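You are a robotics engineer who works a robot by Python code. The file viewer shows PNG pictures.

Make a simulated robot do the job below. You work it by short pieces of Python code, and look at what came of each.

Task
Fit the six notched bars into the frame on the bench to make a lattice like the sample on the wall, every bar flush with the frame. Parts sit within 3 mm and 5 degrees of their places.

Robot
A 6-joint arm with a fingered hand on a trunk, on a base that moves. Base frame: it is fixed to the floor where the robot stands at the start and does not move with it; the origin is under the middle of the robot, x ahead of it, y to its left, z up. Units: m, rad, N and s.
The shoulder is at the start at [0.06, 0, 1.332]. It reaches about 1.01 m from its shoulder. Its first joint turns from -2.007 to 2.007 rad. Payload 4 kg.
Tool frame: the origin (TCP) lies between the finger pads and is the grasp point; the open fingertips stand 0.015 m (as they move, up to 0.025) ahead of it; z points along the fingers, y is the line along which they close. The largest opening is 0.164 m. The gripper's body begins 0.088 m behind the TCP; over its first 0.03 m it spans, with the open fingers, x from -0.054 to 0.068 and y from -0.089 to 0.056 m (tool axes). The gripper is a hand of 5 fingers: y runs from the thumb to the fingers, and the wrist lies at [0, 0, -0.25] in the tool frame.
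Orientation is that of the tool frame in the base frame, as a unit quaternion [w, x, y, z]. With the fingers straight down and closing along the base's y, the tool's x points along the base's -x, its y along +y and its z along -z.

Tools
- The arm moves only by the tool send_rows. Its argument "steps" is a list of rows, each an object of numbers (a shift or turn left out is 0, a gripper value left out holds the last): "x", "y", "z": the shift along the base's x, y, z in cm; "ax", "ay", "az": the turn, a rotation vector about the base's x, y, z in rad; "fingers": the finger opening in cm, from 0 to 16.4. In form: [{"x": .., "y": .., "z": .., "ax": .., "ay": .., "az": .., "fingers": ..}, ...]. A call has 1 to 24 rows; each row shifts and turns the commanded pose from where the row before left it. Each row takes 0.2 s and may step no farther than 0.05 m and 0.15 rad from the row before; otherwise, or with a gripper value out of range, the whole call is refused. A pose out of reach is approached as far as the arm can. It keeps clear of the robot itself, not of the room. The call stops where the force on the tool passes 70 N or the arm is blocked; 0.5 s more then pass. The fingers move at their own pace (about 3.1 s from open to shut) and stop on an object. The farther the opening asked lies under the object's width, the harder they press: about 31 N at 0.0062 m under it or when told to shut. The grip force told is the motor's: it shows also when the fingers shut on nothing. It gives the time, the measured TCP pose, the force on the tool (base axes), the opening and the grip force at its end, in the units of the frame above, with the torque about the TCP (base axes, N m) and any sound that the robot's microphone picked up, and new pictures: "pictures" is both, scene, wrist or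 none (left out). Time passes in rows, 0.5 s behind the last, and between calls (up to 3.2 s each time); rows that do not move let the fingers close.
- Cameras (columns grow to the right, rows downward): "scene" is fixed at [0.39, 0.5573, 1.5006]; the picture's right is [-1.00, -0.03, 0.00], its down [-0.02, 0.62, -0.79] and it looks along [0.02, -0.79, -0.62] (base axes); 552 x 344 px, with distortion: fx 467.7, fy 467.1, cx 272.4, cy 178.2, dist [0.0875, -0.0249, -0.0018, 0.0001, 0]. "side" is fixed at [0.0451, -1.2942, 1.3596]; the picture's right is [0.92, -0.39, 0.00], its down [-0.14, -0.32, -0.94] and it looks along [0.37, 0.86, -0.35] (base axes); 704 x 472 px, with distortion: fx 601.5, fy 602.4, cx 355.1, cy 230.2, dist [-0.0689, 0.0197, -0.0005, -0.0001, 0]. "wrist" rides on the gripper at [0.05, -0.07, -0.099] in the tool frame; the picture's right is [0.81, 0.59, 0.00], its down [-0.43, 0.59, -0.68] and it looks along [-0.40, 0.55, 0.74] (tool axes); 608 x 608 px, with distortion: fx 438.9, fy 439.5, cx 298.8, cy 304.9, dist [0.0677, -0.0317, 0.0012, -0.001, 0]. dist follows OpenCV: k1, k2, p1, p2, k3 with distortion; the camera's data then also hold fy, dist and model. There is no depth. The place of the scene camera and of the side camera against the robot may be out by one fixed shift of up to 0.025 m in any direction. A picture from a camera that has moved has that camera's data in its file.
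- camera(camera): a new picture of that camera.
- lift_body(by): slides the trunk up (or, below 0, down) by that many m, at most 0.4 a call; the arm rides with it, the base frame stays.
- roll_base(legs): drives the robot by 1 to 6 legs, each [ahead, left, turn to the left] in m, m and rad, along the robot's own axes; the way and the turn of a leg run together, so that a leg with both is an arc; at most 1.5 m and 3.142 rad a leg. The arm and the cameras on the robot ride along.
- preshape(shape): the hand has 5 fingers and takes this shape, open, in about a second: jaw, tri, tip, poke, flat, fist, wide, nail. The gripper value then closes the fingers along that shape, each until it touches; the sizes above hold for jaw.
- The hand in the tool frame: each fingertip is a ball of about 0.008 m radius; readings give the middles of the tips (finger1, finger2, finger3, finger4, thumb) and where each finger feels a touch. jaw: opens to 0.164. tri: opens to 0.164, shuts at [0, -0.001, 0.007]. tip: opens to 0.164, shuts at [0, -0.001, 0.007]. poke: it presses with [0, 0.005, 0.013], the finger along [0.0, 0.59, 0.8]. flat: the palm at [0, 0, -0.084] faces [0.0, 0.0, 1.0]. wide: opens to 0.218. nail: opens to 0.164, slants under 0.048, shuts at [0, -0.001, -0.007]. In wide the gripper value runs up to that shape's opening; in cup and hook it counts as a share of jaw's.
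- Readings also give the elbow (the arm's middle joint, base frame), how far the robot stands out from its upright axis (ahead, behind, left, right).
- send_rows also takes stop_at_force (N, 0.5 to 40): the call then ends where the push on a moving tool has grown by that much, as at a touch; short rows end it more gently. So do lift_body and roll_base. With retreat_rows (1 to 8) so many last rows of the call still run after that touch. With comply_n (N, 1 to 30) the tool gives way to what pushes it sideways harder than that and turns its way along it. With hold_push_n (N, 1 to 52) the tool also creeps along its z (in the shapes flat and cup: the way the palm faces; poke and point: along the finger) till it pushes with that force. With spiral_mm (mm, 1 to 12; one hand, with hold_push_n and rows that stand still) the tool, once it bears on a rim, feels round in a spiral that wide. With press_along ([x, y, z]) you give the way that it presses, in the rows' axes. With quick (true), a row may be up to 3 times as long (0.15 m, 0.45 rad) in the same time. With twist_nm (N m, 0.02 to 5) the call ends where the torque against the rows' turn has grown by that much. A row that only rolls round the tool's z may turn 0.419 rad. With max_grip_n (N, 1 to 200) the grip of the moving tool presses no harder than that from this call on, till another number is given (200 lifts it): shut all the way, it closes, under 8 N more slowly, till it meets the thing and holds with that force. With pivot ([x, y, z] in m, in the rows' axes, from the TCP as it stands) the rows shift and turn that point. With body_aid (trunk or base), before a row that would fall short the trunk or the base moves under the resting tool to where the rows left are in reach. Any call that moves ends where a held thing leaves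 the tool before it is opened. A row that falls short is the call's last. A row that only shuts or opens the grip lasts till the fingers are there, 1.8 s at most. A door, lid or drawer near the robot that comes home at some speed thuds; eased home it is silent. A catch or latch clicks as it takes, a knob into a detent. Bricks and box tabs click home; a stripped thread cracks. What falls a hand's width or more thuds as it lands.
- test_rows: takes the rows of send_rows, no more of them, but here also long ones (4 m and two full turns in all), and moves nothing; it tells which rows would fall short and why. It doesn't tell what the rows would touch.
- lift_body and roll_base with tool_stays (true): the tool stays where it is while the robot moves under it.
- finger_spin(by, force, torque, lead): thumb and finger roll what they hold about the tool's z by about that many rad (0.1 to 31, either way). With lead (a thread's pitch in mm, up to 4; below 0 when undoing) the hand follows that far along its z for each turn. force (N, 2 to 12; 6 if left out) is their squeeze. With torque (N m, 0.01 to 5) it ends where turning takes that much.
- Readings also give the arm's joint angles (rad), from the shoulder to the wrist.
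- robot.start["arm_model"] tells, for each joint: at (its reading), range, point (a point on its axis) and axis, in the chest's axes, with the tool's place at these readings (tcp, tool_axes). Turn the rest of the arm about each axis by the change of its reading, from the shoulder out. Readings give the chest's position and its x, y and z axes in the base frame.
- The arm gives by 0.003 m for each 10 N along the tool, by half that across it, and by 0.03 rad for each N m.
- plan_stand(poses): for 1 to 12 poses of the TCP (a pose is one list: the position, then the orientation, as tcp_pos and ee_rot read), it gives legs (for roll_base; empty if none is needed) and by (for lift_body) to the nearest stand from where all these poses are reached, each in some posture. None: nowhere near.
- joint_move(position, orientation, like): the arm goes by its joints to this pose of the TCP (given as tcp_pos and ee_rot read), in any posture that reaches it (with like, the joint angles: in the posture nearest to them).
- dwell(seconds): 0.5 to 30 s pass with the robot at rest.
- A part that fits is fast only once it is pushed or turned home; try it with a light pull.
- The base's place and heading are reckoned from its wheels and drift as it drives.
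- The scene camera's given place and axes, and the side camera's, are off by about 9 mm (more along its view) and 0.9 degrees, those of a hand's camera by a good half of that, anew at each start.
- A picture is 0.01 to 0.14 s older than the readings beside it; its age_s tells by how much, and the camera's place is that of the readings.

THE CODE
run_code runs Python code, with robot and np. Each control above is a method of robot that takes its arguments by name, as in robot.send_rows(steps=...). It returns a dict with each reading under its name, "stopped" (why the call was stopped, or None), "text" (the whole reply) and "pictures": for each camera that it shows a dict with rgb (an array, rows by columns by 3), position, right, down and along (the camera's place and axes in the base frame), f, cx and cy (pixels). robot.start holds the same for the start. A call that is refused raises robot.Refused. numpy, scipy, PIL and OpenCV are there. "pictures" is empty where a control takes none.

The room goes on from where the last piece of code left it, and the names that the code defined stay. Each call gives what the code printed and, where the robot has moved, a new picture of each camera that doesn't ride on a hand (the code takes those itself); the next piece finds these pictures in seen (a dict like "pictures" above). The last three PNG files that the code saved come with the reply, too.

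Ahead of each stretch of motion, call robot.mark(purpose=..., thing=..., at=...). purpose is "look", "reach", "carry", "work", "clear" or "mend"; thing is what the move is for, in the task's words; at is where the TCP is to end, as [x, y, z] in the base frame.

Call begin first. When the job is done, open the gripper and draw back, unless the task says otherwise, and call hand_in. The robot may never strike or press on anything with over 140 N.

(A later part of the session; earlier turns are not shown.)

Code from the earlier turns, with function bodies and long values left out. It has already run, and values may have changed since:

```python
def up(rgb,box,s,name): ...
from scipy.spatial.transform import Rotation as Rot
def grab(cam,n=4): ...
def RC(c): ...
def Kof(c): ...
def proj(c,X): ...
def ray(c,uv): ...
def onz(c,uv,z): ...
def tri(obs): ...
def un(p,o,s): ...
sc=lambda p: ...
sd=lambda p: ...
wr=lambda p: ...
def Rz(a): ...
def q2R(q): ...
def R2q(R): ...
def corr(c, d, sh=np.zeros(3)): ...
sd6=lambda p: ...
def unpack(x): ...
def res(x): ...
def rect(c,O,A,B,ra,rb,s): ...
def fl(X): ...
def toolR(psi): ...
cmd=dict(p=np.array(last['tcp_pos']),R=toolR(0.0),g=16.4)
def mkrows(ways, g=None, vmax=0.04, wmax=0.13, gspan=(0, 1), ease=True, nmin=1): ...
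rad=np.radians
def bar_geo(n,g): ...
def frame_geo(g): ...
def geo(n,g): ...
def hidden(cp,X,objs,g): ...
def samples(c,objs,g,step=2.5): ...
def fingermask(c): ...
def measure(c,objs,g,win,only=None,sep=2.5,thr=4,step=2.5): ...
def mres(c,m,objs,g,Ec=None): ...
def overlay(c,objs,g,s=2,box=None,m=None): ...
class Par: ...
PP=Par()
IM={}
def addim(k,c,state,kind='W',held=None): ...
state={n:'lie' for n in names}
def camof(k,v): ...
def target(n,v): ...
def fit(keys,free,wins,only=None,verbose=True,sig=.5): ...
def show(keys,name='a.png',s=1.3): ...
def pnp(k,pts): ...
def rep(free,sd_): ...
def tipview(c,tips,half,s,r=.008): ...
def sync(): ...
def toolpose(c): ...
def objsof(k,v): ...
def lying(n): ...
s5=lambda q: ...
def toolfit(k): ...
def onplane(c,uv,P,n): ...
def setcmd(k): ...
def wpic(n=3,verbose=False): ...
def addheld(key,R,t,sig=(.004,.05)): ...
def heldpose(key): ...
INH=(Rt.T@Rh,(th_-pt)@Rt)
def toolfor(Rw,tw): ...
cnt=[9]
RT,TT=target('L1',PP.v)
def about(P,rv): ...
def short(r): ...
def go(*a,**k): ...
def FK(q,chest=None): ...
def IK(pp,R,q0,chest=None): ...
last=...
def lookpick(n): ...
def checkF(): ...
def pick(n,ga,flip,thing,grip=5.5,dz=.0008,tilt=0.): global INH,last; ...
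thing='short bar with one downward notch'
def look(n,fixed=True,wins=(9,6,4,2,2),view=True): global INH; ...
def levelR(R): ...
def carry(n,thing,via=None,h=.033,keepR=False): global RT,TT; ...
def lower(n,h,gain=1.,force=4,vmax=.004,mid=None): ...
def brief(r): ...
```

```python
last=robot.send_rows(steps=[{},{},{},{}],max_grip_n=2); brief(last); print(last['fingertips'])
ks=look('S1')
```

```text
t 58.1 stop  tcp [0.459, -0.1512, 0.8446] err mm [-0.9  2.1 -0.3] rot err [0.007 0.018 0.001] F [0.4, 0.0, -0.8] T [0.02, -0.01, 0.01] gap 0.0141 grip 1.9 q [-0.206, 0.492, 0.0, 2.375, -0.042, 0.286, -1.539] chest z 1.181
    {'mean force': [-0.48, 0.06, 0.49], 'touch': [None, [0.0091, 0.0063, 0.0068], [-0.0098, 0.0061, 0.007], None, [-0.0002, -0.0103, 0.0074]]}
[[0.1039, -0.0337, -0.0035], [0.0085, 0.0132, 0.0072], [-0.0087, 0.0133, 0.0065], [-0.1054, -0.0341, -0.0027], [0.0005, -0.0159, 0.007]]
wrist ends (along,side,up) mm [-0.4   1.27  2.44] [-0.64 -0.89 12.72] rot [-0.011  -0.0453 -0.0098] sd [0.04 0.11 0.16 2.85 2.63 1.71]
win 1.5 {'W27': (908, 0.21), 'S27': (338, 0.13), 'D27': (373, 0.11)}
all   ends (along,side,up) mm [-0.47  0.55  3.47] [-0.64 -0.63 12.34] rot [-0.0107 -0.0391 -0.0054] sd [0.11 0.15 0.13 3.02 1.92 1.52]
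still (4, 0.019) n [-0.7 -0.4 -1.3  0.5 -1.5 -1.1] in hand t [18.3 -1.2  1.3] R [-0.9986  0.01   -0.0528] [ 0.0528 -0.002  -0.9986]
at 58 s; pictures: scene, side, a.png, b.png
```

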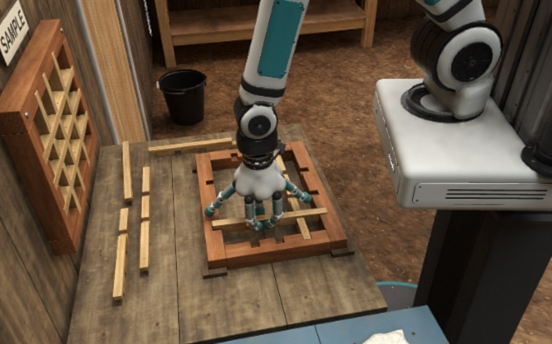

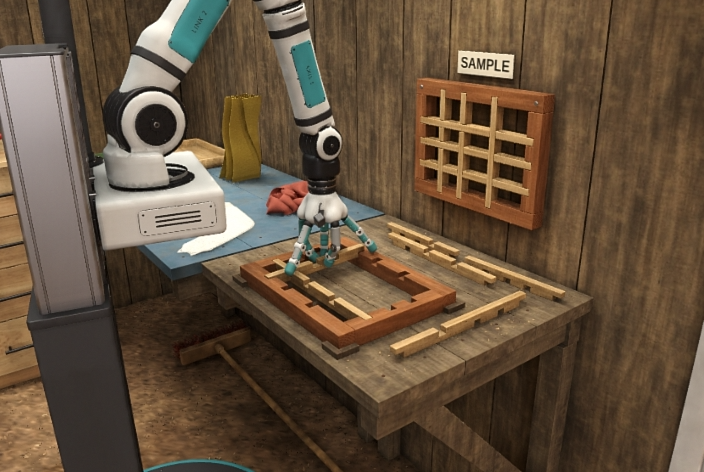

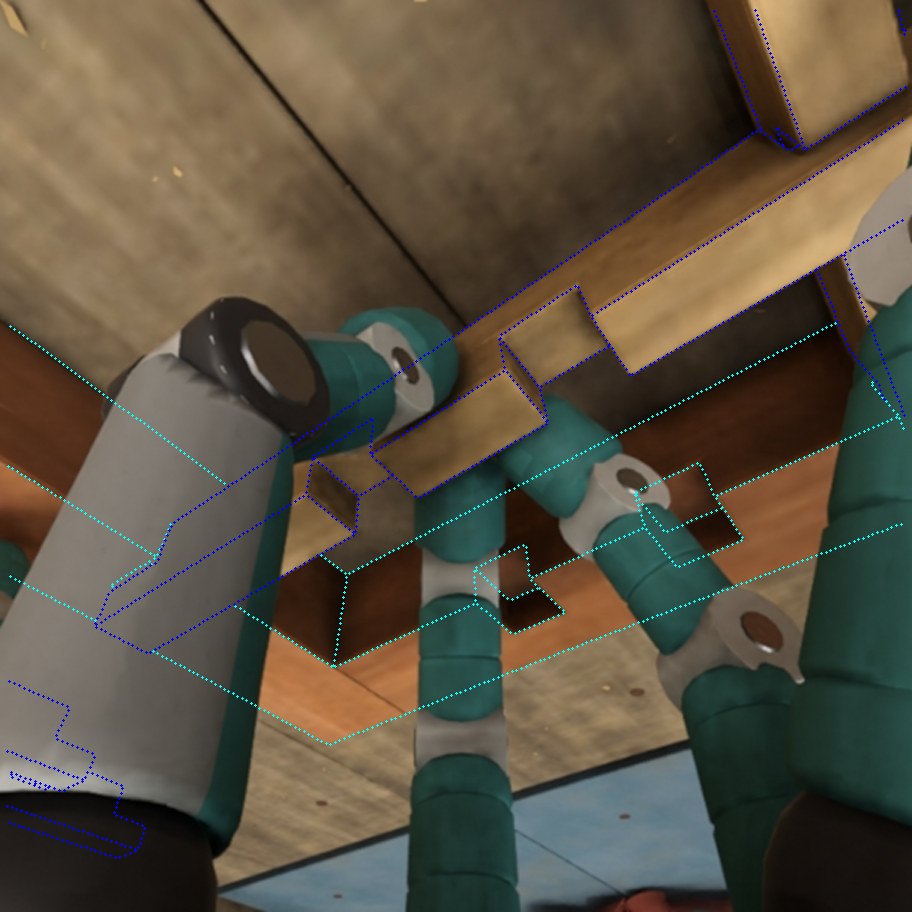

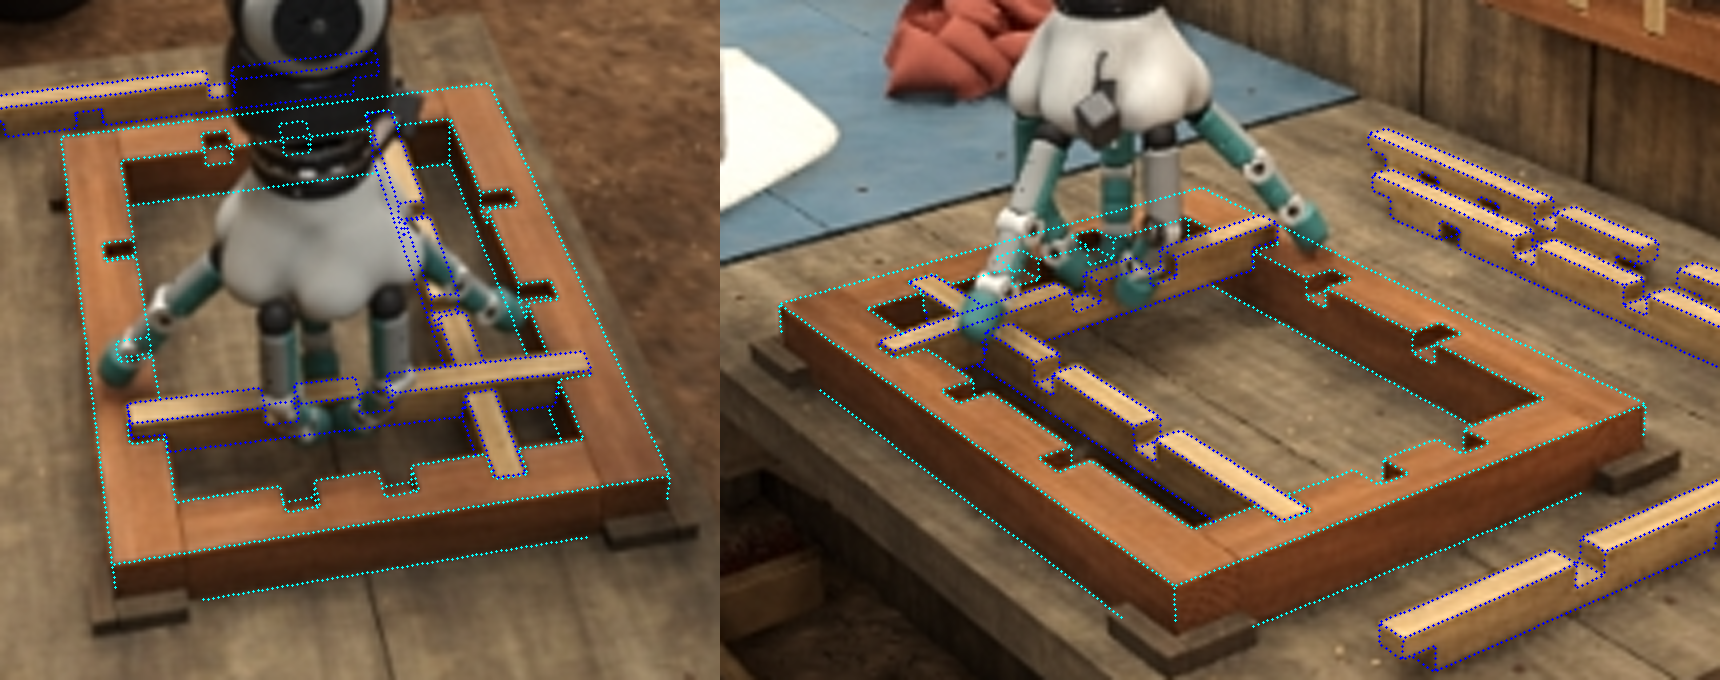

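```python
p1=cmd['p']+RT[:,1]*.0007+RT[:,0]*.0004
go([(p1,cmd['R']),(p1+[0,0,-.004],cmd['R'])],vmax=.0012,kw=dict(stop_at_force=5)); print(last['fingertips'])
ks=look('S1')
```

```text
t 59.6 stop  tcp [0.4607, -0.1512, 0.8436] err mm [0.7 2.3 3.8] rot err [-0.    -0.    -0.002] F [0.0, -0.4, 1.9] T [0.03, 0.05, 0.0] gap 0.0143 grip 1.8 q [-0.211, 0.501, 0.0, 2.372, -0.044, 0.279, -1.532] chest z 1.1811
    {'touch': [None, [0.009, 0.0063, 0.007], [-0.0101, 0.0058, 0.007], None, [-0.0002, -0.011, 0.0068]]}
[[0.1039, -0.0337, -0.0035], [0.0083, 0.0116, 0.0075], [-0.0103, 0.013, 0.0063], [-0.1052, -0.0337, -0.0054], [0.0005, -0.0159, 0.007]]
wrist ends (along,side,up) mm [-0.29  1.19 -0.96] [-0.69  0.79 12.32] rot [ 0.0028 -0.0586 -0.0017] sd [0.04 0.11 0.16 2.66 2.73 1.7 ]
win 1.5 {'W28': (917, 0.19), 'S28': (339, 0.13), 'D28': (369, 0.12)}
all   ends (along,side,up) mm [-0.4   0.46  0.1 ] [-0.72  0.92 12.06] rot [ 0.0032 -0.0528  0.0021] sd [0.11 0.15 0.13 2.82 1.96 1.5 ]
still (4, 0.021) n [-0.9 -0.2 -1.9  0.5 -0.9 -1.3] in hand t [18.5 -1.7  0.7] R [-0.9976  0.0174 -0.0667] [ 0.0664 -0.0165 -0.9977]
at 60 s; pictures: scene, side, a.png, b.png
```

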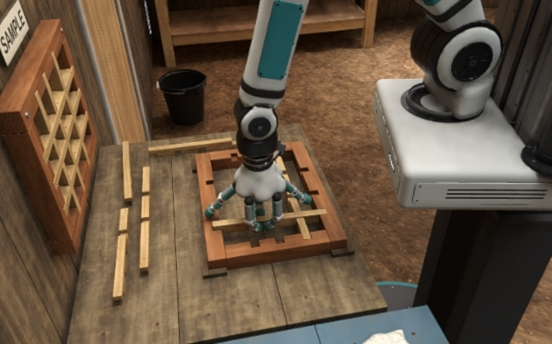

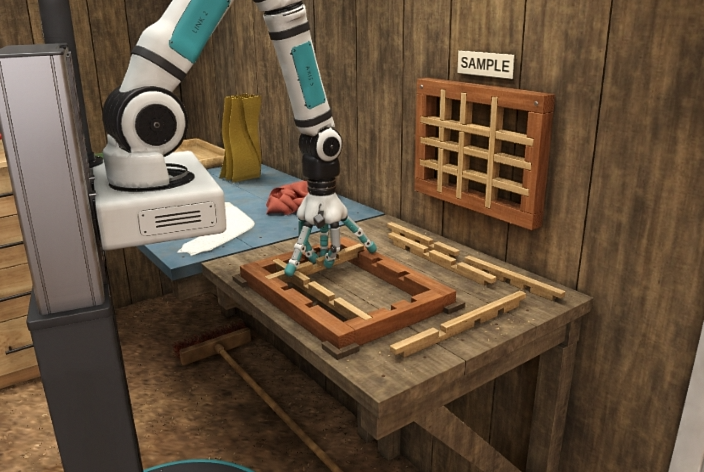

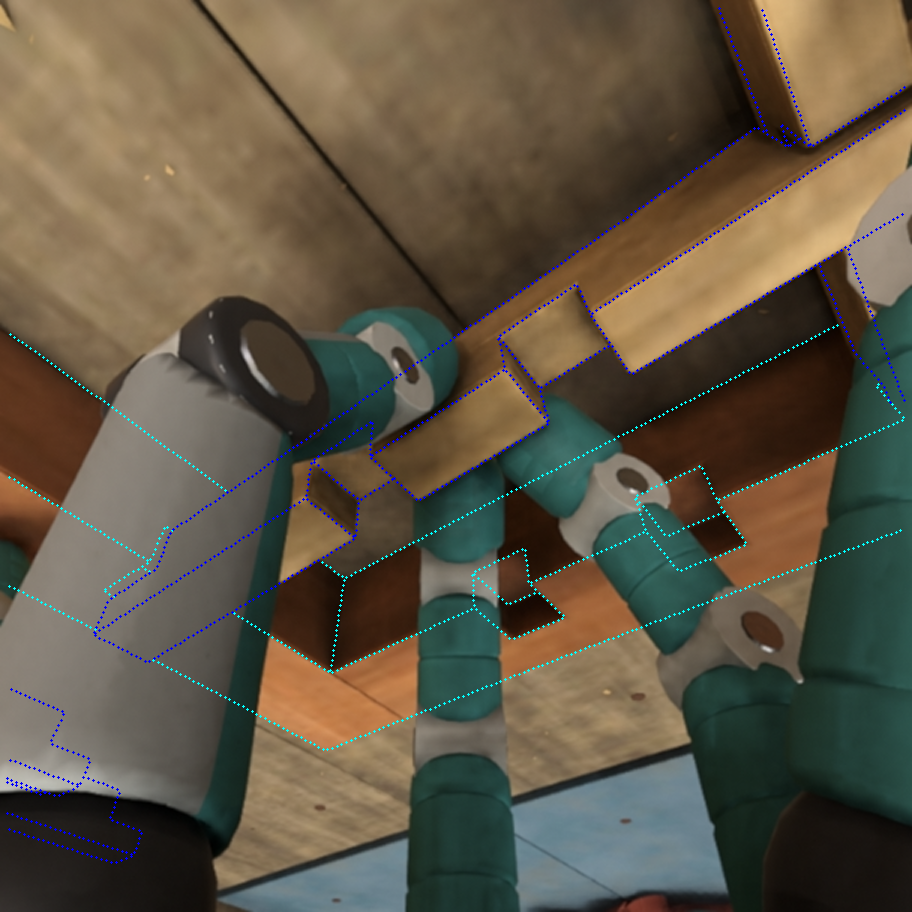

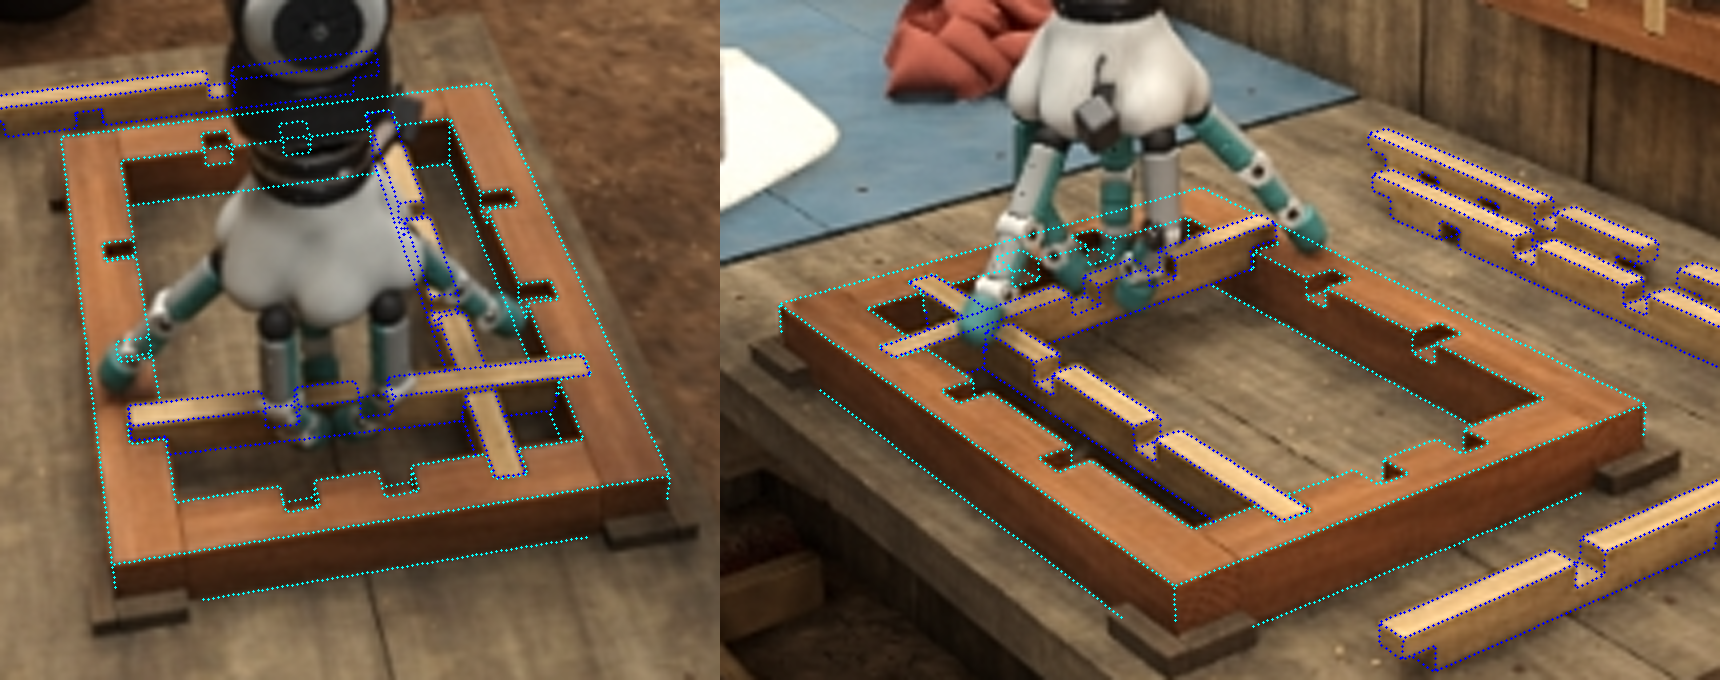

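```python
p1=cmd['p']-RT[:,1]*.0011
go([(p1,cmd['R'])],nmin=4,extra=[{}],kw=dict(stop_at_force=6)); print(last['fingertips'])
ks=look('S1')
```

```text
t 60.8 stop  tcp [0.4606, -0.1525, 0.8411] err mm [ 0.7  1.6 -0.3] rot err [-0.    -0.     0.001] F [0.2, 1.1, 2.3] T [-0.03, 0.01, 0.01] gap 0.0147 grip 2.2 q [-0.208, 0.501, 0.0, 2.374, -0.04, 0.279, -1.539] chest z 1.181
    {'touch': [None, [0.0092, 0.0062, 0.0067], [-0.0092, 0.0068, 0.0071], None, [0.0001, -0.0091, 0.0061]]}
[[0.1039, -0.0337, -0.0035], [0.0092, 0.0132, 0.0075], [-0.0091, 0.0129, 0.0074], [-0.1052, -0.0337, -0.0054], [0.0005, -0.0159, 0.007]]
wrist ends (along,side,up) mm [-0.3   1.16 -1.03] [-0.71  0.27 12.43] rot [ 0.0061 -0.0594 -0.0038] sd [0.04 0.12 0.17 2.72 2.71 1.73]
win 1.5 {'W29': (911, 0.2), 'S29': (340, 0.12), 'D29': (367, 0.11)}
all   ends (along,side,up) mm [-0.42  0.32  0.18] [-0.73  0.49 12.06] rot [ 0.006  -0.0524  0.0009] sd [0.11 0.15 0.13 2.86 1.97 1.53]
still (4, 0.021) n [-0.4 -0.8 -1.1 -1.7 -1.5 -0.2] in hand t [18.5 -1.2  0.5] R [-0.9977  0.0155 -0.066 ] [ 0.0657 -0.0185 -0.9977]
at 61 s; pictures: scene, side, a.png, b.png
```

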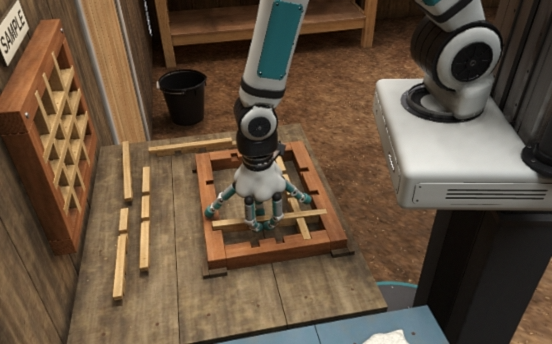

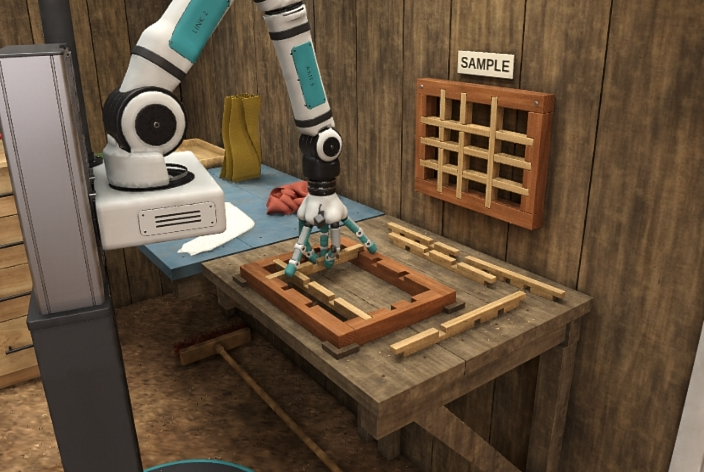

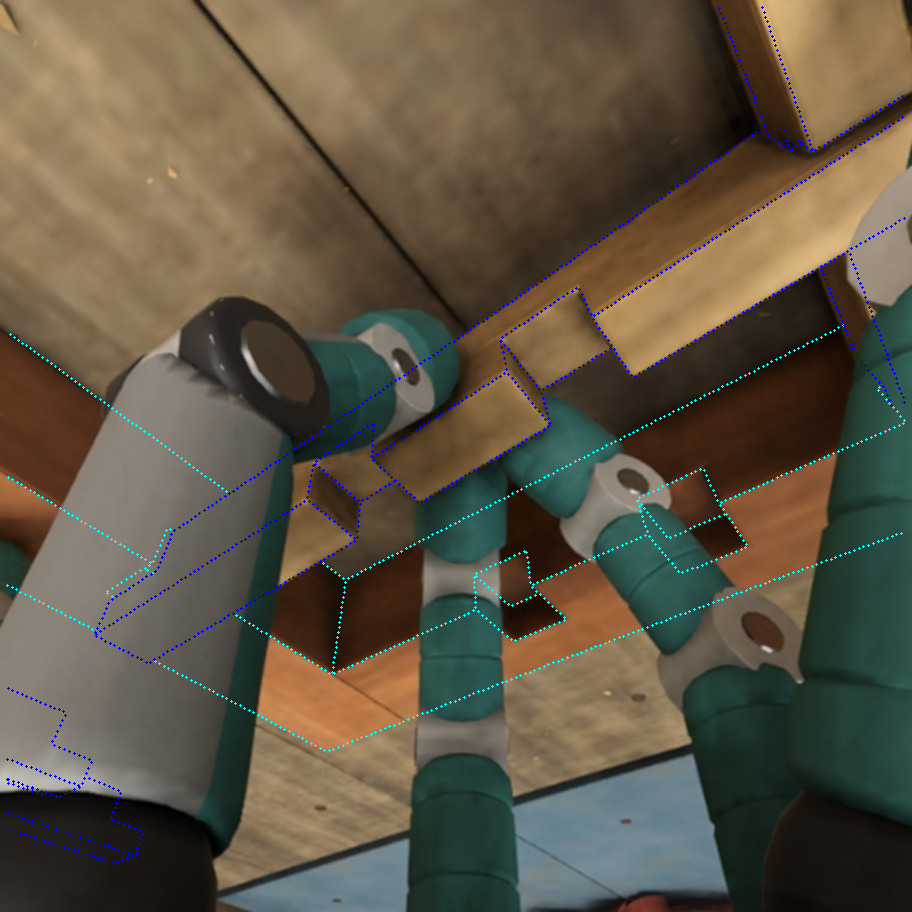

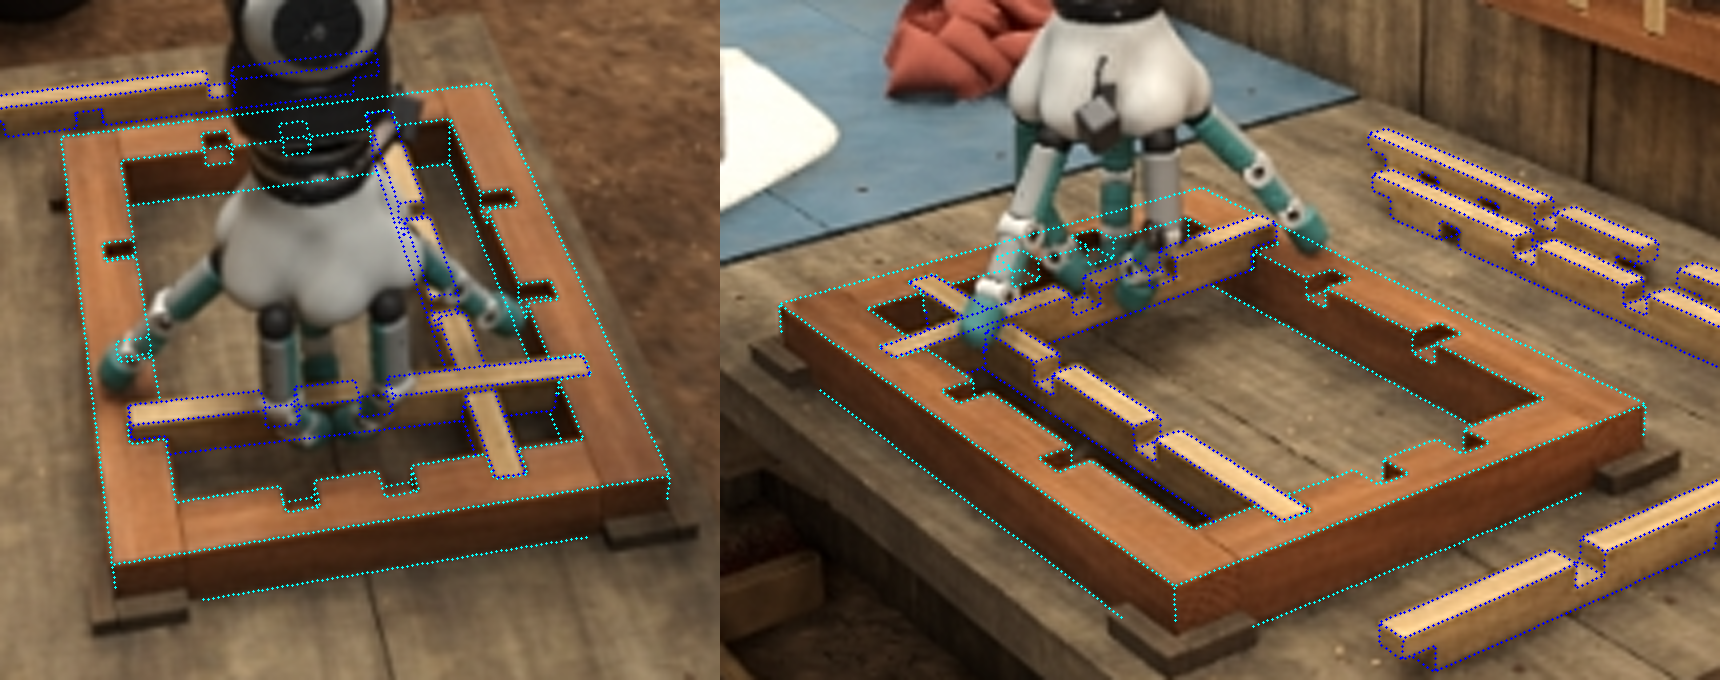

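```python
p1=cmd['p']-RT[:,1]*.0008
go([(p1,cmd['R'])],nmin=4,extra=[{}],kw=dict(stop_at_force=6)); print(last['fingertips'])
ks=look('S1')
```

```text
t 62.0 stop  tcp [0.4599, -0.153, 0.8414] err mm [-0.2  1.6  0.2] rot err [-0.001 -0.    -0.002] F [0.0, 2.3, -0.1] T [0.0, -0.01, -0.01] gap 0.0147 grip 2.2 q [-0.204, 0.504, 0.0, 2.374, -0.04, 0.278, -1.541] chest z 1.181
    {'touch': [None, [0.0086, 0.0073, 0.0069], [-0.0101, 0.0068, 0.0065], None, [-0.0001, -0.0092, 0.0062]]}
[[0.1039, -0.0337, -0.0035], [0.0092, 0.0132, 0.0075], [-0.0091, 0.0129, 0.0074], [-0.1052, -0.0337, -0.0054], [-0.0002, -0.0147, 0.0072]]
wrist ends (along,side,up) mm [-0.32  0.63 -0.77] [-0.59 -0.84 10.2 ] rot [-0.0028 -0.0484 -0.0066] sd [0.04 0.12 0.17 2.71 2.63 1.68]
win 1.5 {'W30': (916, 0.19), 'S30': (339, 0.13), 'D30': (370, 0.11)}
all   ends (along,side,up) mm [-0.38  0.05  0.04] [-0.59 -0.71  9.96] rot [-0.0024 -0.0438 -0.0034] sd [0.11 0.15 0.13 2.88 1.91 1.53]
still (4, 0.025) n [ 0.1 -0.5 -1.4  0.7 -1.5 -0.7] in hand t [18.2 -0.8  0.9] R [-0.9982  0.0111 -0.0585] [ 0.0584 -0.0095 -0.9982]
at 62 s; pictures: scene, side, a.png, b.png
```

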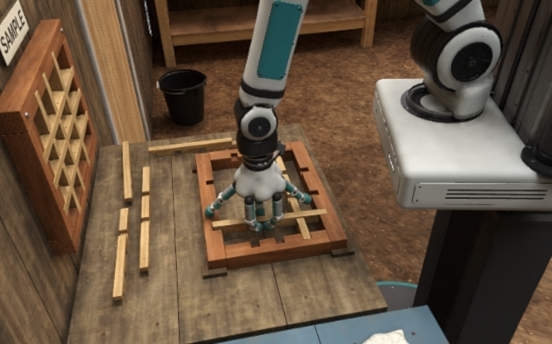

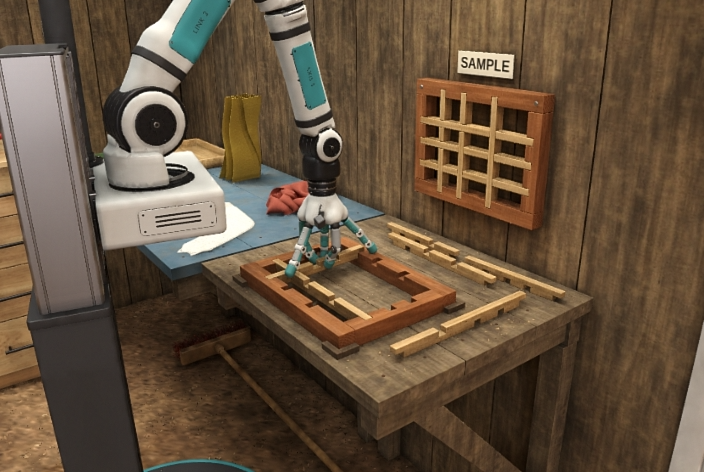

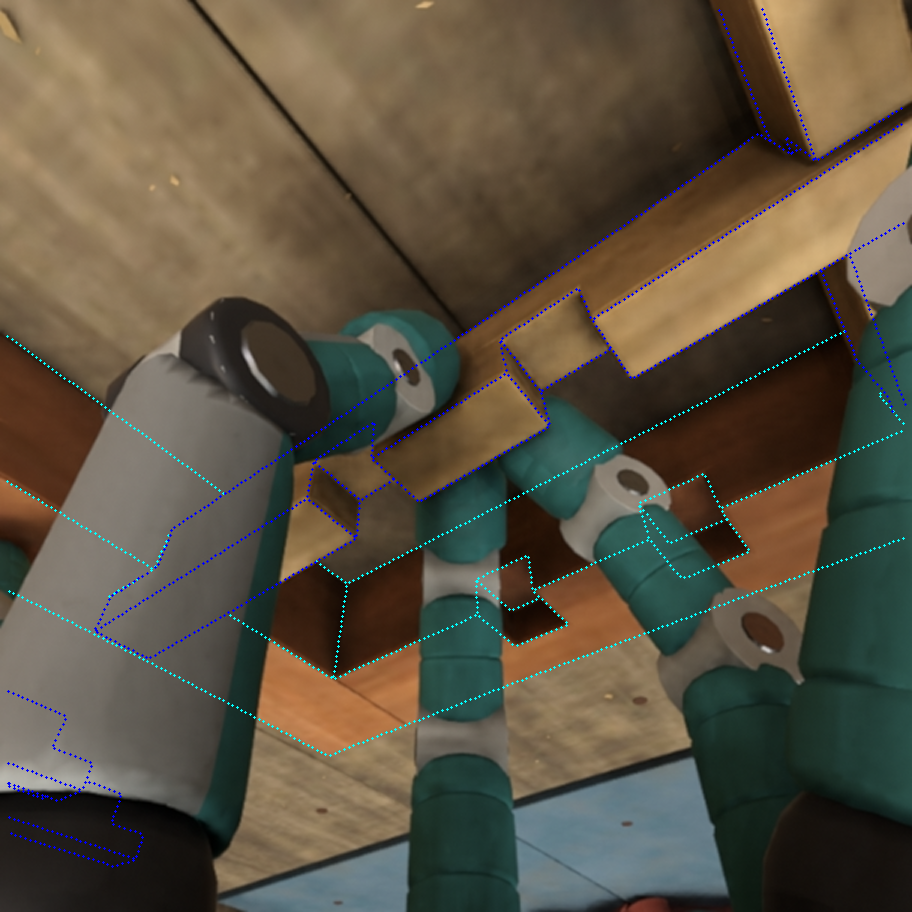

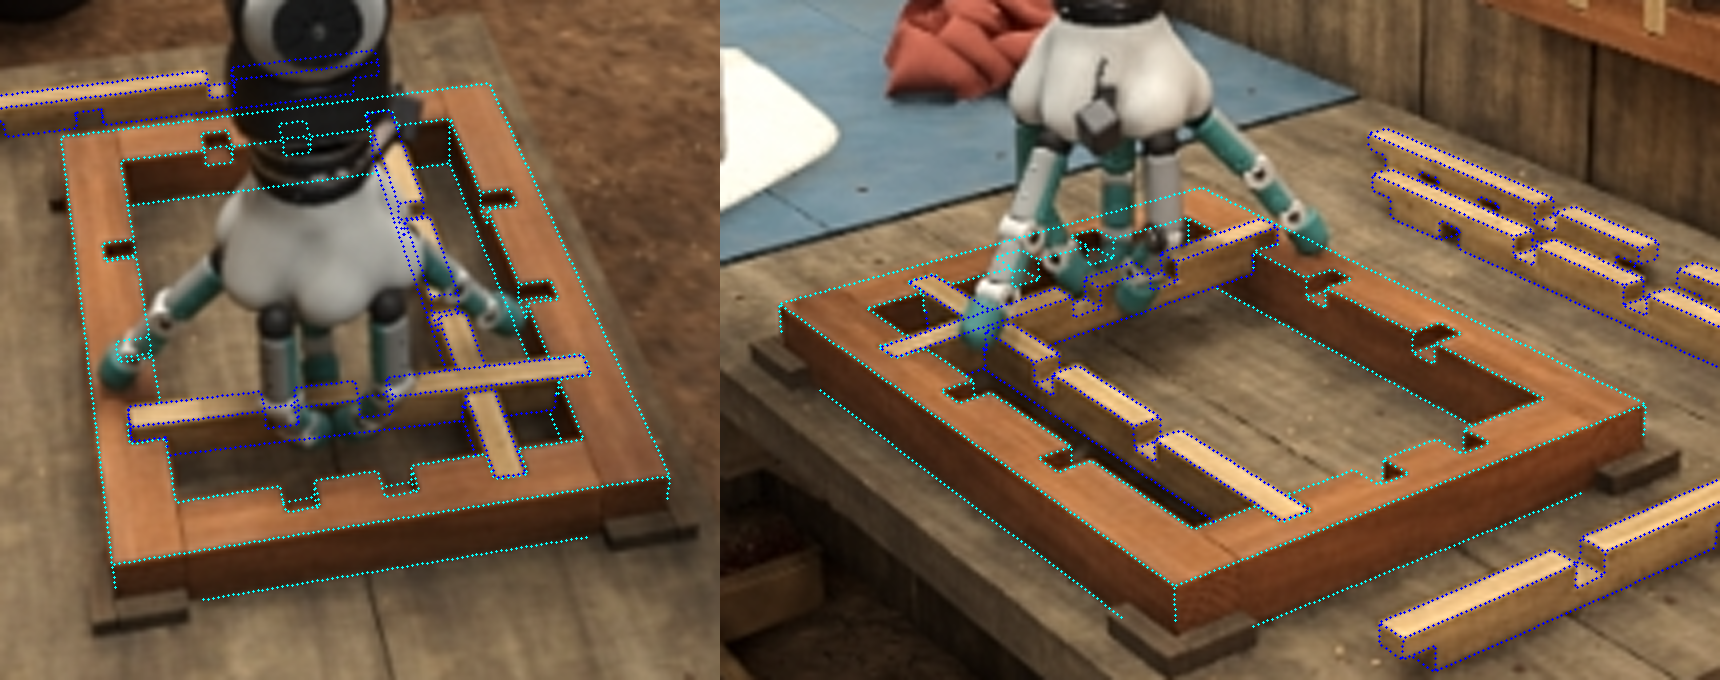

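```python
p1=cmd['p']+RT[:,1]*.0009
robot.mark(purpose='work',thing=thing,at=[float(x) for x in p1+[0,0,-.006]])
go([(p1+[0,0,-.002],cmd['R']),(p1+[0,0,-.0068],cmd['R'])],vmax=.002,kw=dict(stop_at_force=6)); print(last['fingertips'])
ks=look('S1')
```

```text
t 63.6 stop  tcp [0.4612, -0.1513, 0.8358] err mm [1.5 2.8 2.2] rot err [-0.003 -0.016  0.002] F [-1.2, 1.0, 2.8] T [-0.05, -0.42, -0.04] gap 0.0154 grip 1.8 q [-0.209, 0.518, 0.0, 2.377, -0.068, 0.246, -1.51] chest z 1.181
    {'touch': [None, [0.0094, 0.0062, 0.0074], [-0.01, 0.006, 0.0056], [-0.1073, -0.0361, 0.0003], [0.0003, -0.0099, 0.0072]]}
[[0.1039, -0.0337, -0.0035], [0.0092, 0.0132, 0.0075], [-0.0081, 0.0131, 0.0051], [-0.1068, -0.0355, -0.0055], [-0.0007, -0.0165, 0.0068]]
wrist ends (along,side,up) mm [-0.19  0.56 -1.52] [-0.22 -0.77  1.38] rot [-0.0033 -0.0128 -0.0059] sd [0.04 0.1  0.14 2.6  2.41 1.53]
win 1.5 {'W31': (914, 0.2), 'S31': (336, 0.13), 'D31': (374, 0.1)}
all   ends (along,side,up) mm [-0.32 -0.3  -0.2 ] [-0.32 -0.63  1.08] rot [-0.0025 -0.0056 -0.0014] sd [0.11 0.15 0.14 2.74 2.   1.59]
still (4, 0.019) n [-0.4 -1.5 -0.7 -0.3 -3.2 -0.3] in hand t [18.1 -1.4 -0. ] R [-0.9999  0.0126 -0.008 ] [ 0.0078 -0.015  -0.9999]
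at 64 s; pictures: scene, side, a.png, b.png
```

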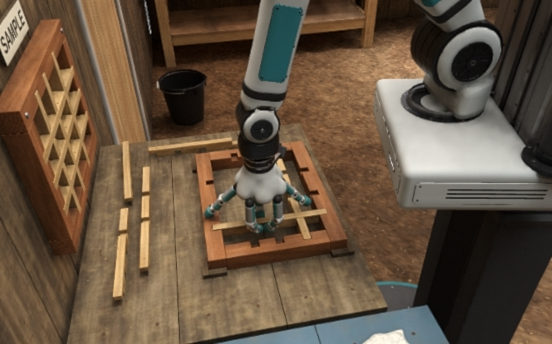

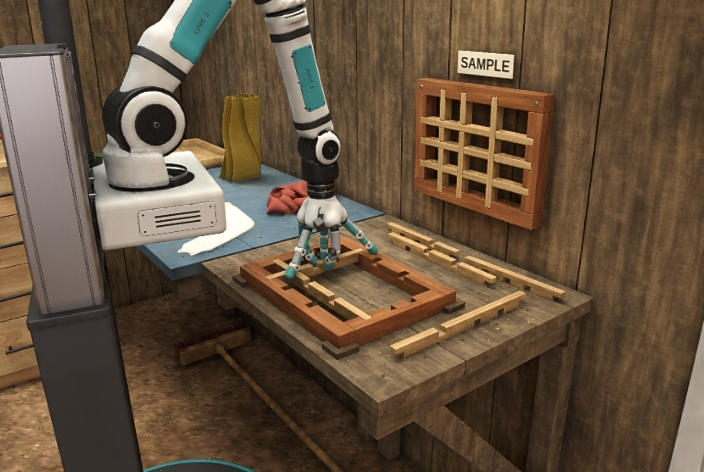

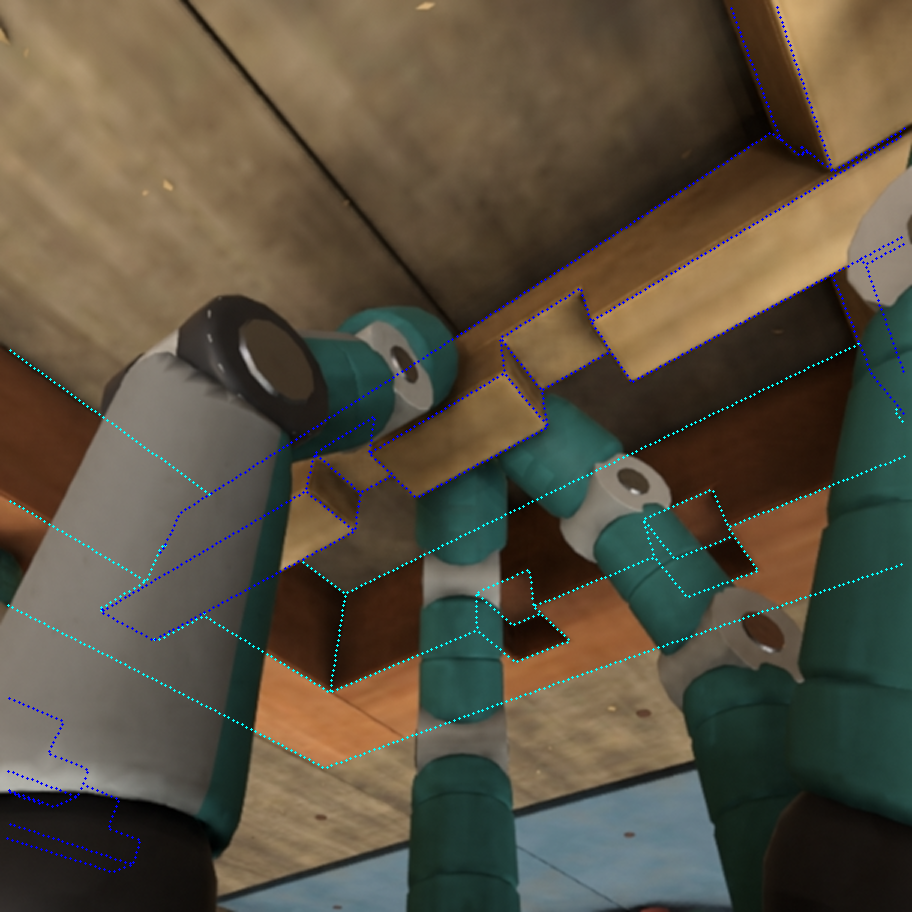

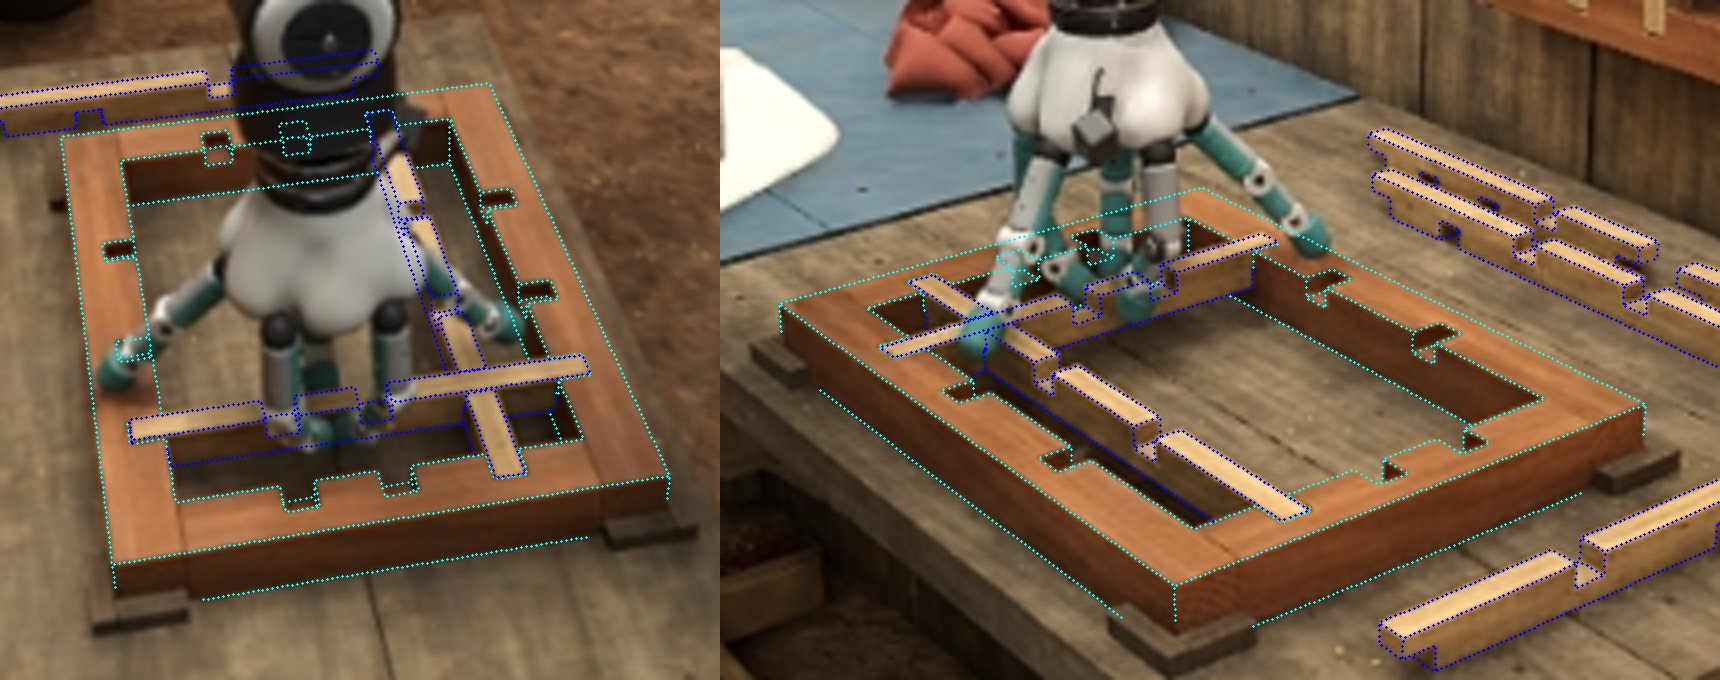

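```python
def checkrows(ways,**k):
    rows=mkrows(ways,**k); t=robot.test_rows(steps=rows[:24])['text'].split('\n')[0]; print(len(rows),t)
    if 'every row' not in t: raise RuntimeError(t)
def graspose(n,ga,flip,dz,tilt=0.):
    Rb,tb=lying(n); Rg=toolR(PP.v[n+state[n][3:]][2]+(np.pi if flip else 0))
    pg=tb+Rb@np.array([ga,0,0])+Rg@np.array([0,.002,0])+[0,0,dz]
    if tilt:
        Rr=Rot.from_rotvec(Rg[:,0]*tilt).as_matrix(); c0=pg+Rg@np.array([0,-.002,.0068]); pg=c0+Rr@(pg-c0); Rg=Rr@Rg
    return pg,Rg
def release(n,thing,g=2.9):
    global last
    state[n]='in'
    robot.mark(purpose='clear',thing=thing,at=[float(x) for x in cmd['p']+[0,0,.03]])
    last=robot.send_rows(steps=[{'fingers':g}]); cmd['g']=g; brief(last)
    go([(cmd['p']+[0,0,.03],cmd['R'])],vmax=.015,ease=False)
def approach(n,thing,ga,flip,tilt=0.,via=None,h=.03):
    pg,Rg=graspose(n,ga,flip,.002,tilt)
    robot.mark(purpose='reach',thing=thing,at=[float(x) for x in pg])
    d=pg-cmd['p']; d[2]=0; d/=np.linalg.norm(d)
    ways=(via or [])+[(pg-d*.02+[0,0,h+.025],Rg),(pg+[0,0,h],Rg)]
    checkrows(ways); go(ways)
    return lookpick(n)
release('S1',thing)
thing='long bar with two upward notches'
k=approach('L2',thing,-.002,True,via=[(np.array([.58,-.17,.895]),toolR(rad(-35)))])
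def checkin(n,ks):
    hk='c%s%d'%(n,cnt[0]); RT,TT=target(n,PP.v); addheld(hk,RT,TT,(.003,.03))
    for k in ks: IM[k]['state'][n]=hk
    fit(ks,[hk],[3,2,1.5],only=[n],verbose=False); Rh,th=heldpose(hk); L=PP.v['g'][13 if n[0]=='L' else 14]/2-.009
    print(n,'seated: ends',[np.round((((th+Rh@np.array([a,0,0]))-TT)@RT-[a,0,0])*1e3,2) for a in(-L,L)],'rot',np.round(Rot.from_matrix(RT.T@Rh).as_rotvec(),3))
ks=checkF(); checkin('L1',ks); checkin('S1',ks)
```

```text
t 65.5 stop  tcp [0.4611, -0.1513, 0.8359] err mm [1.3 3.1 0.7] rot err [-0.002 -0.003 -0.003] F [-0.1, -0.1, 0.6] T [-0.02, -0.01, 0.02] gap 0.0294 grip 0.0 q [-0.211, 0.517, 0.0, 2.379, -0.077, 0.246, -1.499] chest z 1.181
    {'mean force': [-0.08, 0.19, 0.43]}
t 66.6 stop  tcp [0.4607, -0.1521, 0.8647] err mm [ 0.9  2.3 -0.5] rot err [-0.005  0.007 -0.001] F [0.1, -1.0, 1.3] T [-0.02, 0.01, 0.01] gap 0.0294 grip 0.0 q [-0.211, 0.429, 0.0, 2.391, -0.054, 0.33, -1.522] chest z 1.181
14 every row is in reach
t 69.9 stop  tcp [0.722, -0.1958, 0.8538] err mm [-0.6  2.1 -1.1] rot err [ 0.005  0.006 -0.002] F [-0.6, -0.4, 1.0] T [0.0, -0.04, 0.01] gap 0.0294 grip 0.1 q [-0.038, 0.885, 0.0, 1.508, 0.01, 0.752, -0.201] chest z 1.1823
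win 3 {'W32': (1013, 0.27)}
win 2 {'W32': (1009, 0.27)}
still (4, 0.015) n [-0.6 -0.7 -1.1 -1.3 -1.   1.7] L2 [ 0.7203 -0.1968  1.8044] was [ 0.7201 -0.1964  1.8042]
tips in bar frame [[ 113.5   34.    43.1]
 [  14.3  -20.5   24.6]
 [ -11.8  -19.7   24.4]
 [-107.8   32.4   38.6]
 [   0.8   21.7   23.8]]
frame shift [-0.06  0.02 -0.01  0.38]
L1 seated: ends [array([ 0.22, -0.09,  0.03]), array([ 0.22, -0.07,  0.07])] rot [-0.021 -0.     0.   ]
S1 seated: ends [array([-0.09, -0.41,  0.14]), array([-0.09,  0.18,  0.44])] rot [ 0.    -0.001  0.003]
at 70 s; pictures: scene, side, a.png
```

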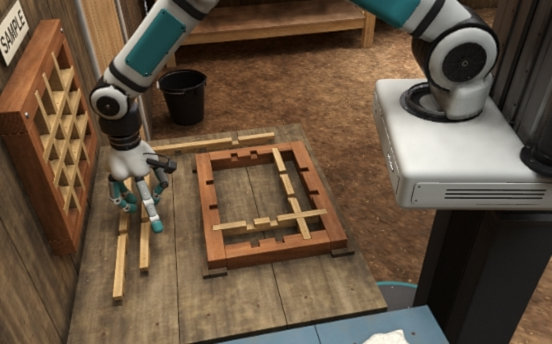

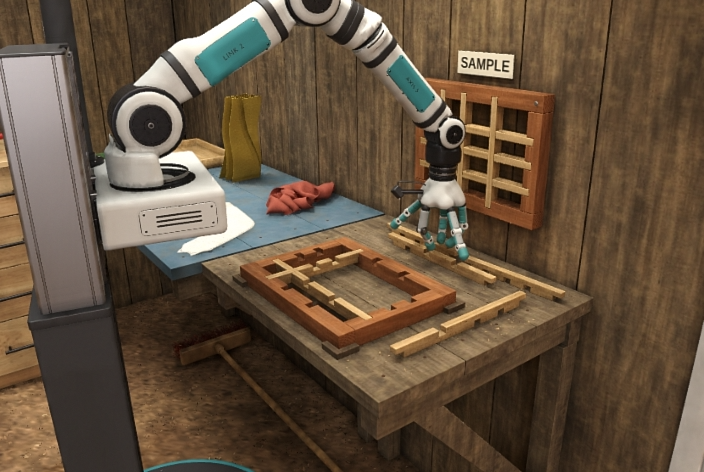

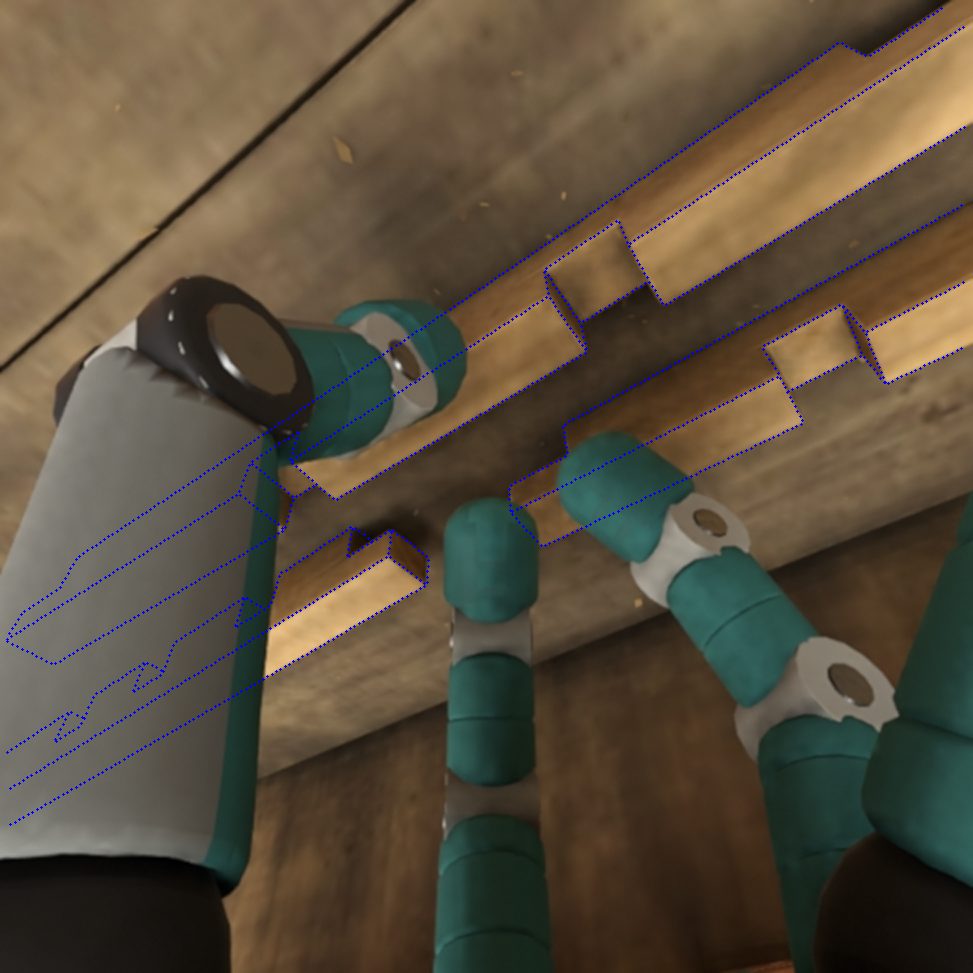

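```python
def pick(n,ga,flip,thing,grip=3,dz=.0018,tilt=0.):
    global last,INH
    Rb,tb=lying(n); pg,Rg=graspose(n,ga,flip,dz,tilt)
    robot.mark(purpose='reach',thing=thing,at=[float(x) for x in pg])
    go([(pg+[0,0,.016],Rg),(pg,Rg)],vmax=.008,kw=dict(stop_at_force=5))
    if last['stopped']: raise RuntimeError('stopped on the way down')
    last=robot.send_rows(steps=[{'fingers':0},{}],max_grip_n=grip); cmd['g']=0; brief(last); print(last['fingertips'])
    if sum(t is not None for t in (last.get('touch') or []))<3: raise RuntimeError('poor grasp')
    INH=(Rg.T@Rb,(tb-pg)@Rg); state[n]=None
    return look(n,fixed=False,view=False)
ks=pick('L2',-.002,True,thing)
ks=carry('L2',thing)
```

```text
t 71.7 stop  tcp [0.7229, -0.1981, 0.8239] err mm [ 0.2  0.2 -0.8] rot err [ 0.005 -0.004  0.002] F [0.0, 0.6, -0.2] T [-0.04, 0.0, -0.01] gap 0.0294 grip 0.1 q [-0.033, 0.941, 0.0, 1.494, 0.009, 0.702, -0.206] chest z 1.1823
t 73.2 stop  tcp [0.723, -0.1981, 0.8241] err mm [ 0.3  0.2 -0.6] rot err [ 0.005 -0.004  0.002] F [0.0, -0.5, 0.5] T [-0.01, -0.06, -0.01] gap 0.0148 grip 3.5 q [-0.033, 0.941, 0.0, 1.496, 0.009, 0.7, -0.206] chest z 1.1823
    {'mean force': [-0.02, -0.02, 0.26], 'touch': [None, [0.009, 0.0066, 0.0059], [-0.0095, 0.0068, 0.0077], None, [-0.0002, -0.0089, 0.0068]]}
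[[0.1052, -0.0339, -0.0049], [0.0083, 0.0127, 0.0067], [-0.0089, 0.0129, 0.0073], [-0.1089, -0.0348, -0.0056], [0.0002, -0.0165, 0.0066]]
wrist ends (along,side,up) mm [  -6.54 -273.97  -16.57] [  -6.63 -268.32  -11.28] rot [-0.0017 -0.0167  0.0179] sd [0.17 0.03 0.24 3.27 3.04 2.27]
still (4, 0.031) n [0. 0. 0. 0. 0. 0.] in hand t [1.8 0.2 2.3] R [ 0.9998 -0.0158 -0.0129] [-0.0129  0.0026 -0.9999]
12 every row is in reach
t 76.1 stop  tcp [0.4585, -0.2534, 0.8717] err mm [-0.5  1.2  1.5] rot err [-0.001 -0.002  0.002] F [-0.2, -0.1, -0.7] T [0.02, -0.04, 0.02] gap 0.0148 grip 2.7 q [0.091, 0.387, 0.0, 2.428, -0.04, 0.318, -0.267] chest z 1.1805
    {'touch': [None, [0.0096, 0.0063, 0.0067], [-0.0095, 0.0058, 0.0069], None, [0.001, -0.01, 0.0077]]}
[[0.1012, -0.0336, -0.0019], [0.0093, 0.0128, 0.006], [-0.0088, 0.0118, 0.0067], [-0.1065, -0.0355, -0.0054], [0.0002, -0.0165, 0.0066]]
wrist ends (along,side,up) mm [ 1.07  3.12 37.94] [ 1.02  0.56 33.  ] rot [-0.018   0.0157 -0.008 ] sd [0.1  0.04 0.13 2.15 2.93 1.44]
win 1.5 {'W35': (921, 0.18), 'S35': (300, 0.11), 'D35': (392, 0.11)}
all   ends (along,side,up) mm [ 1.02  3.03 37.83] [ 0.98  0.78 33.23] rot [-0.0184  0.0146 -0.007 ] sd [0.14 0.17 0.14 1.82 3.03 1.46]
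still (4, 0.026) n [-0.4 -0.3 -2.6 -0.4 -0.6  1.4] in hand t [ 2.1 -1.1  1.5] R [ 1.     -0.0065  0.0001] [-0.     -0.0144 -0.9999]
at 76 s; pictures: scene, side, a.png, b.png
```

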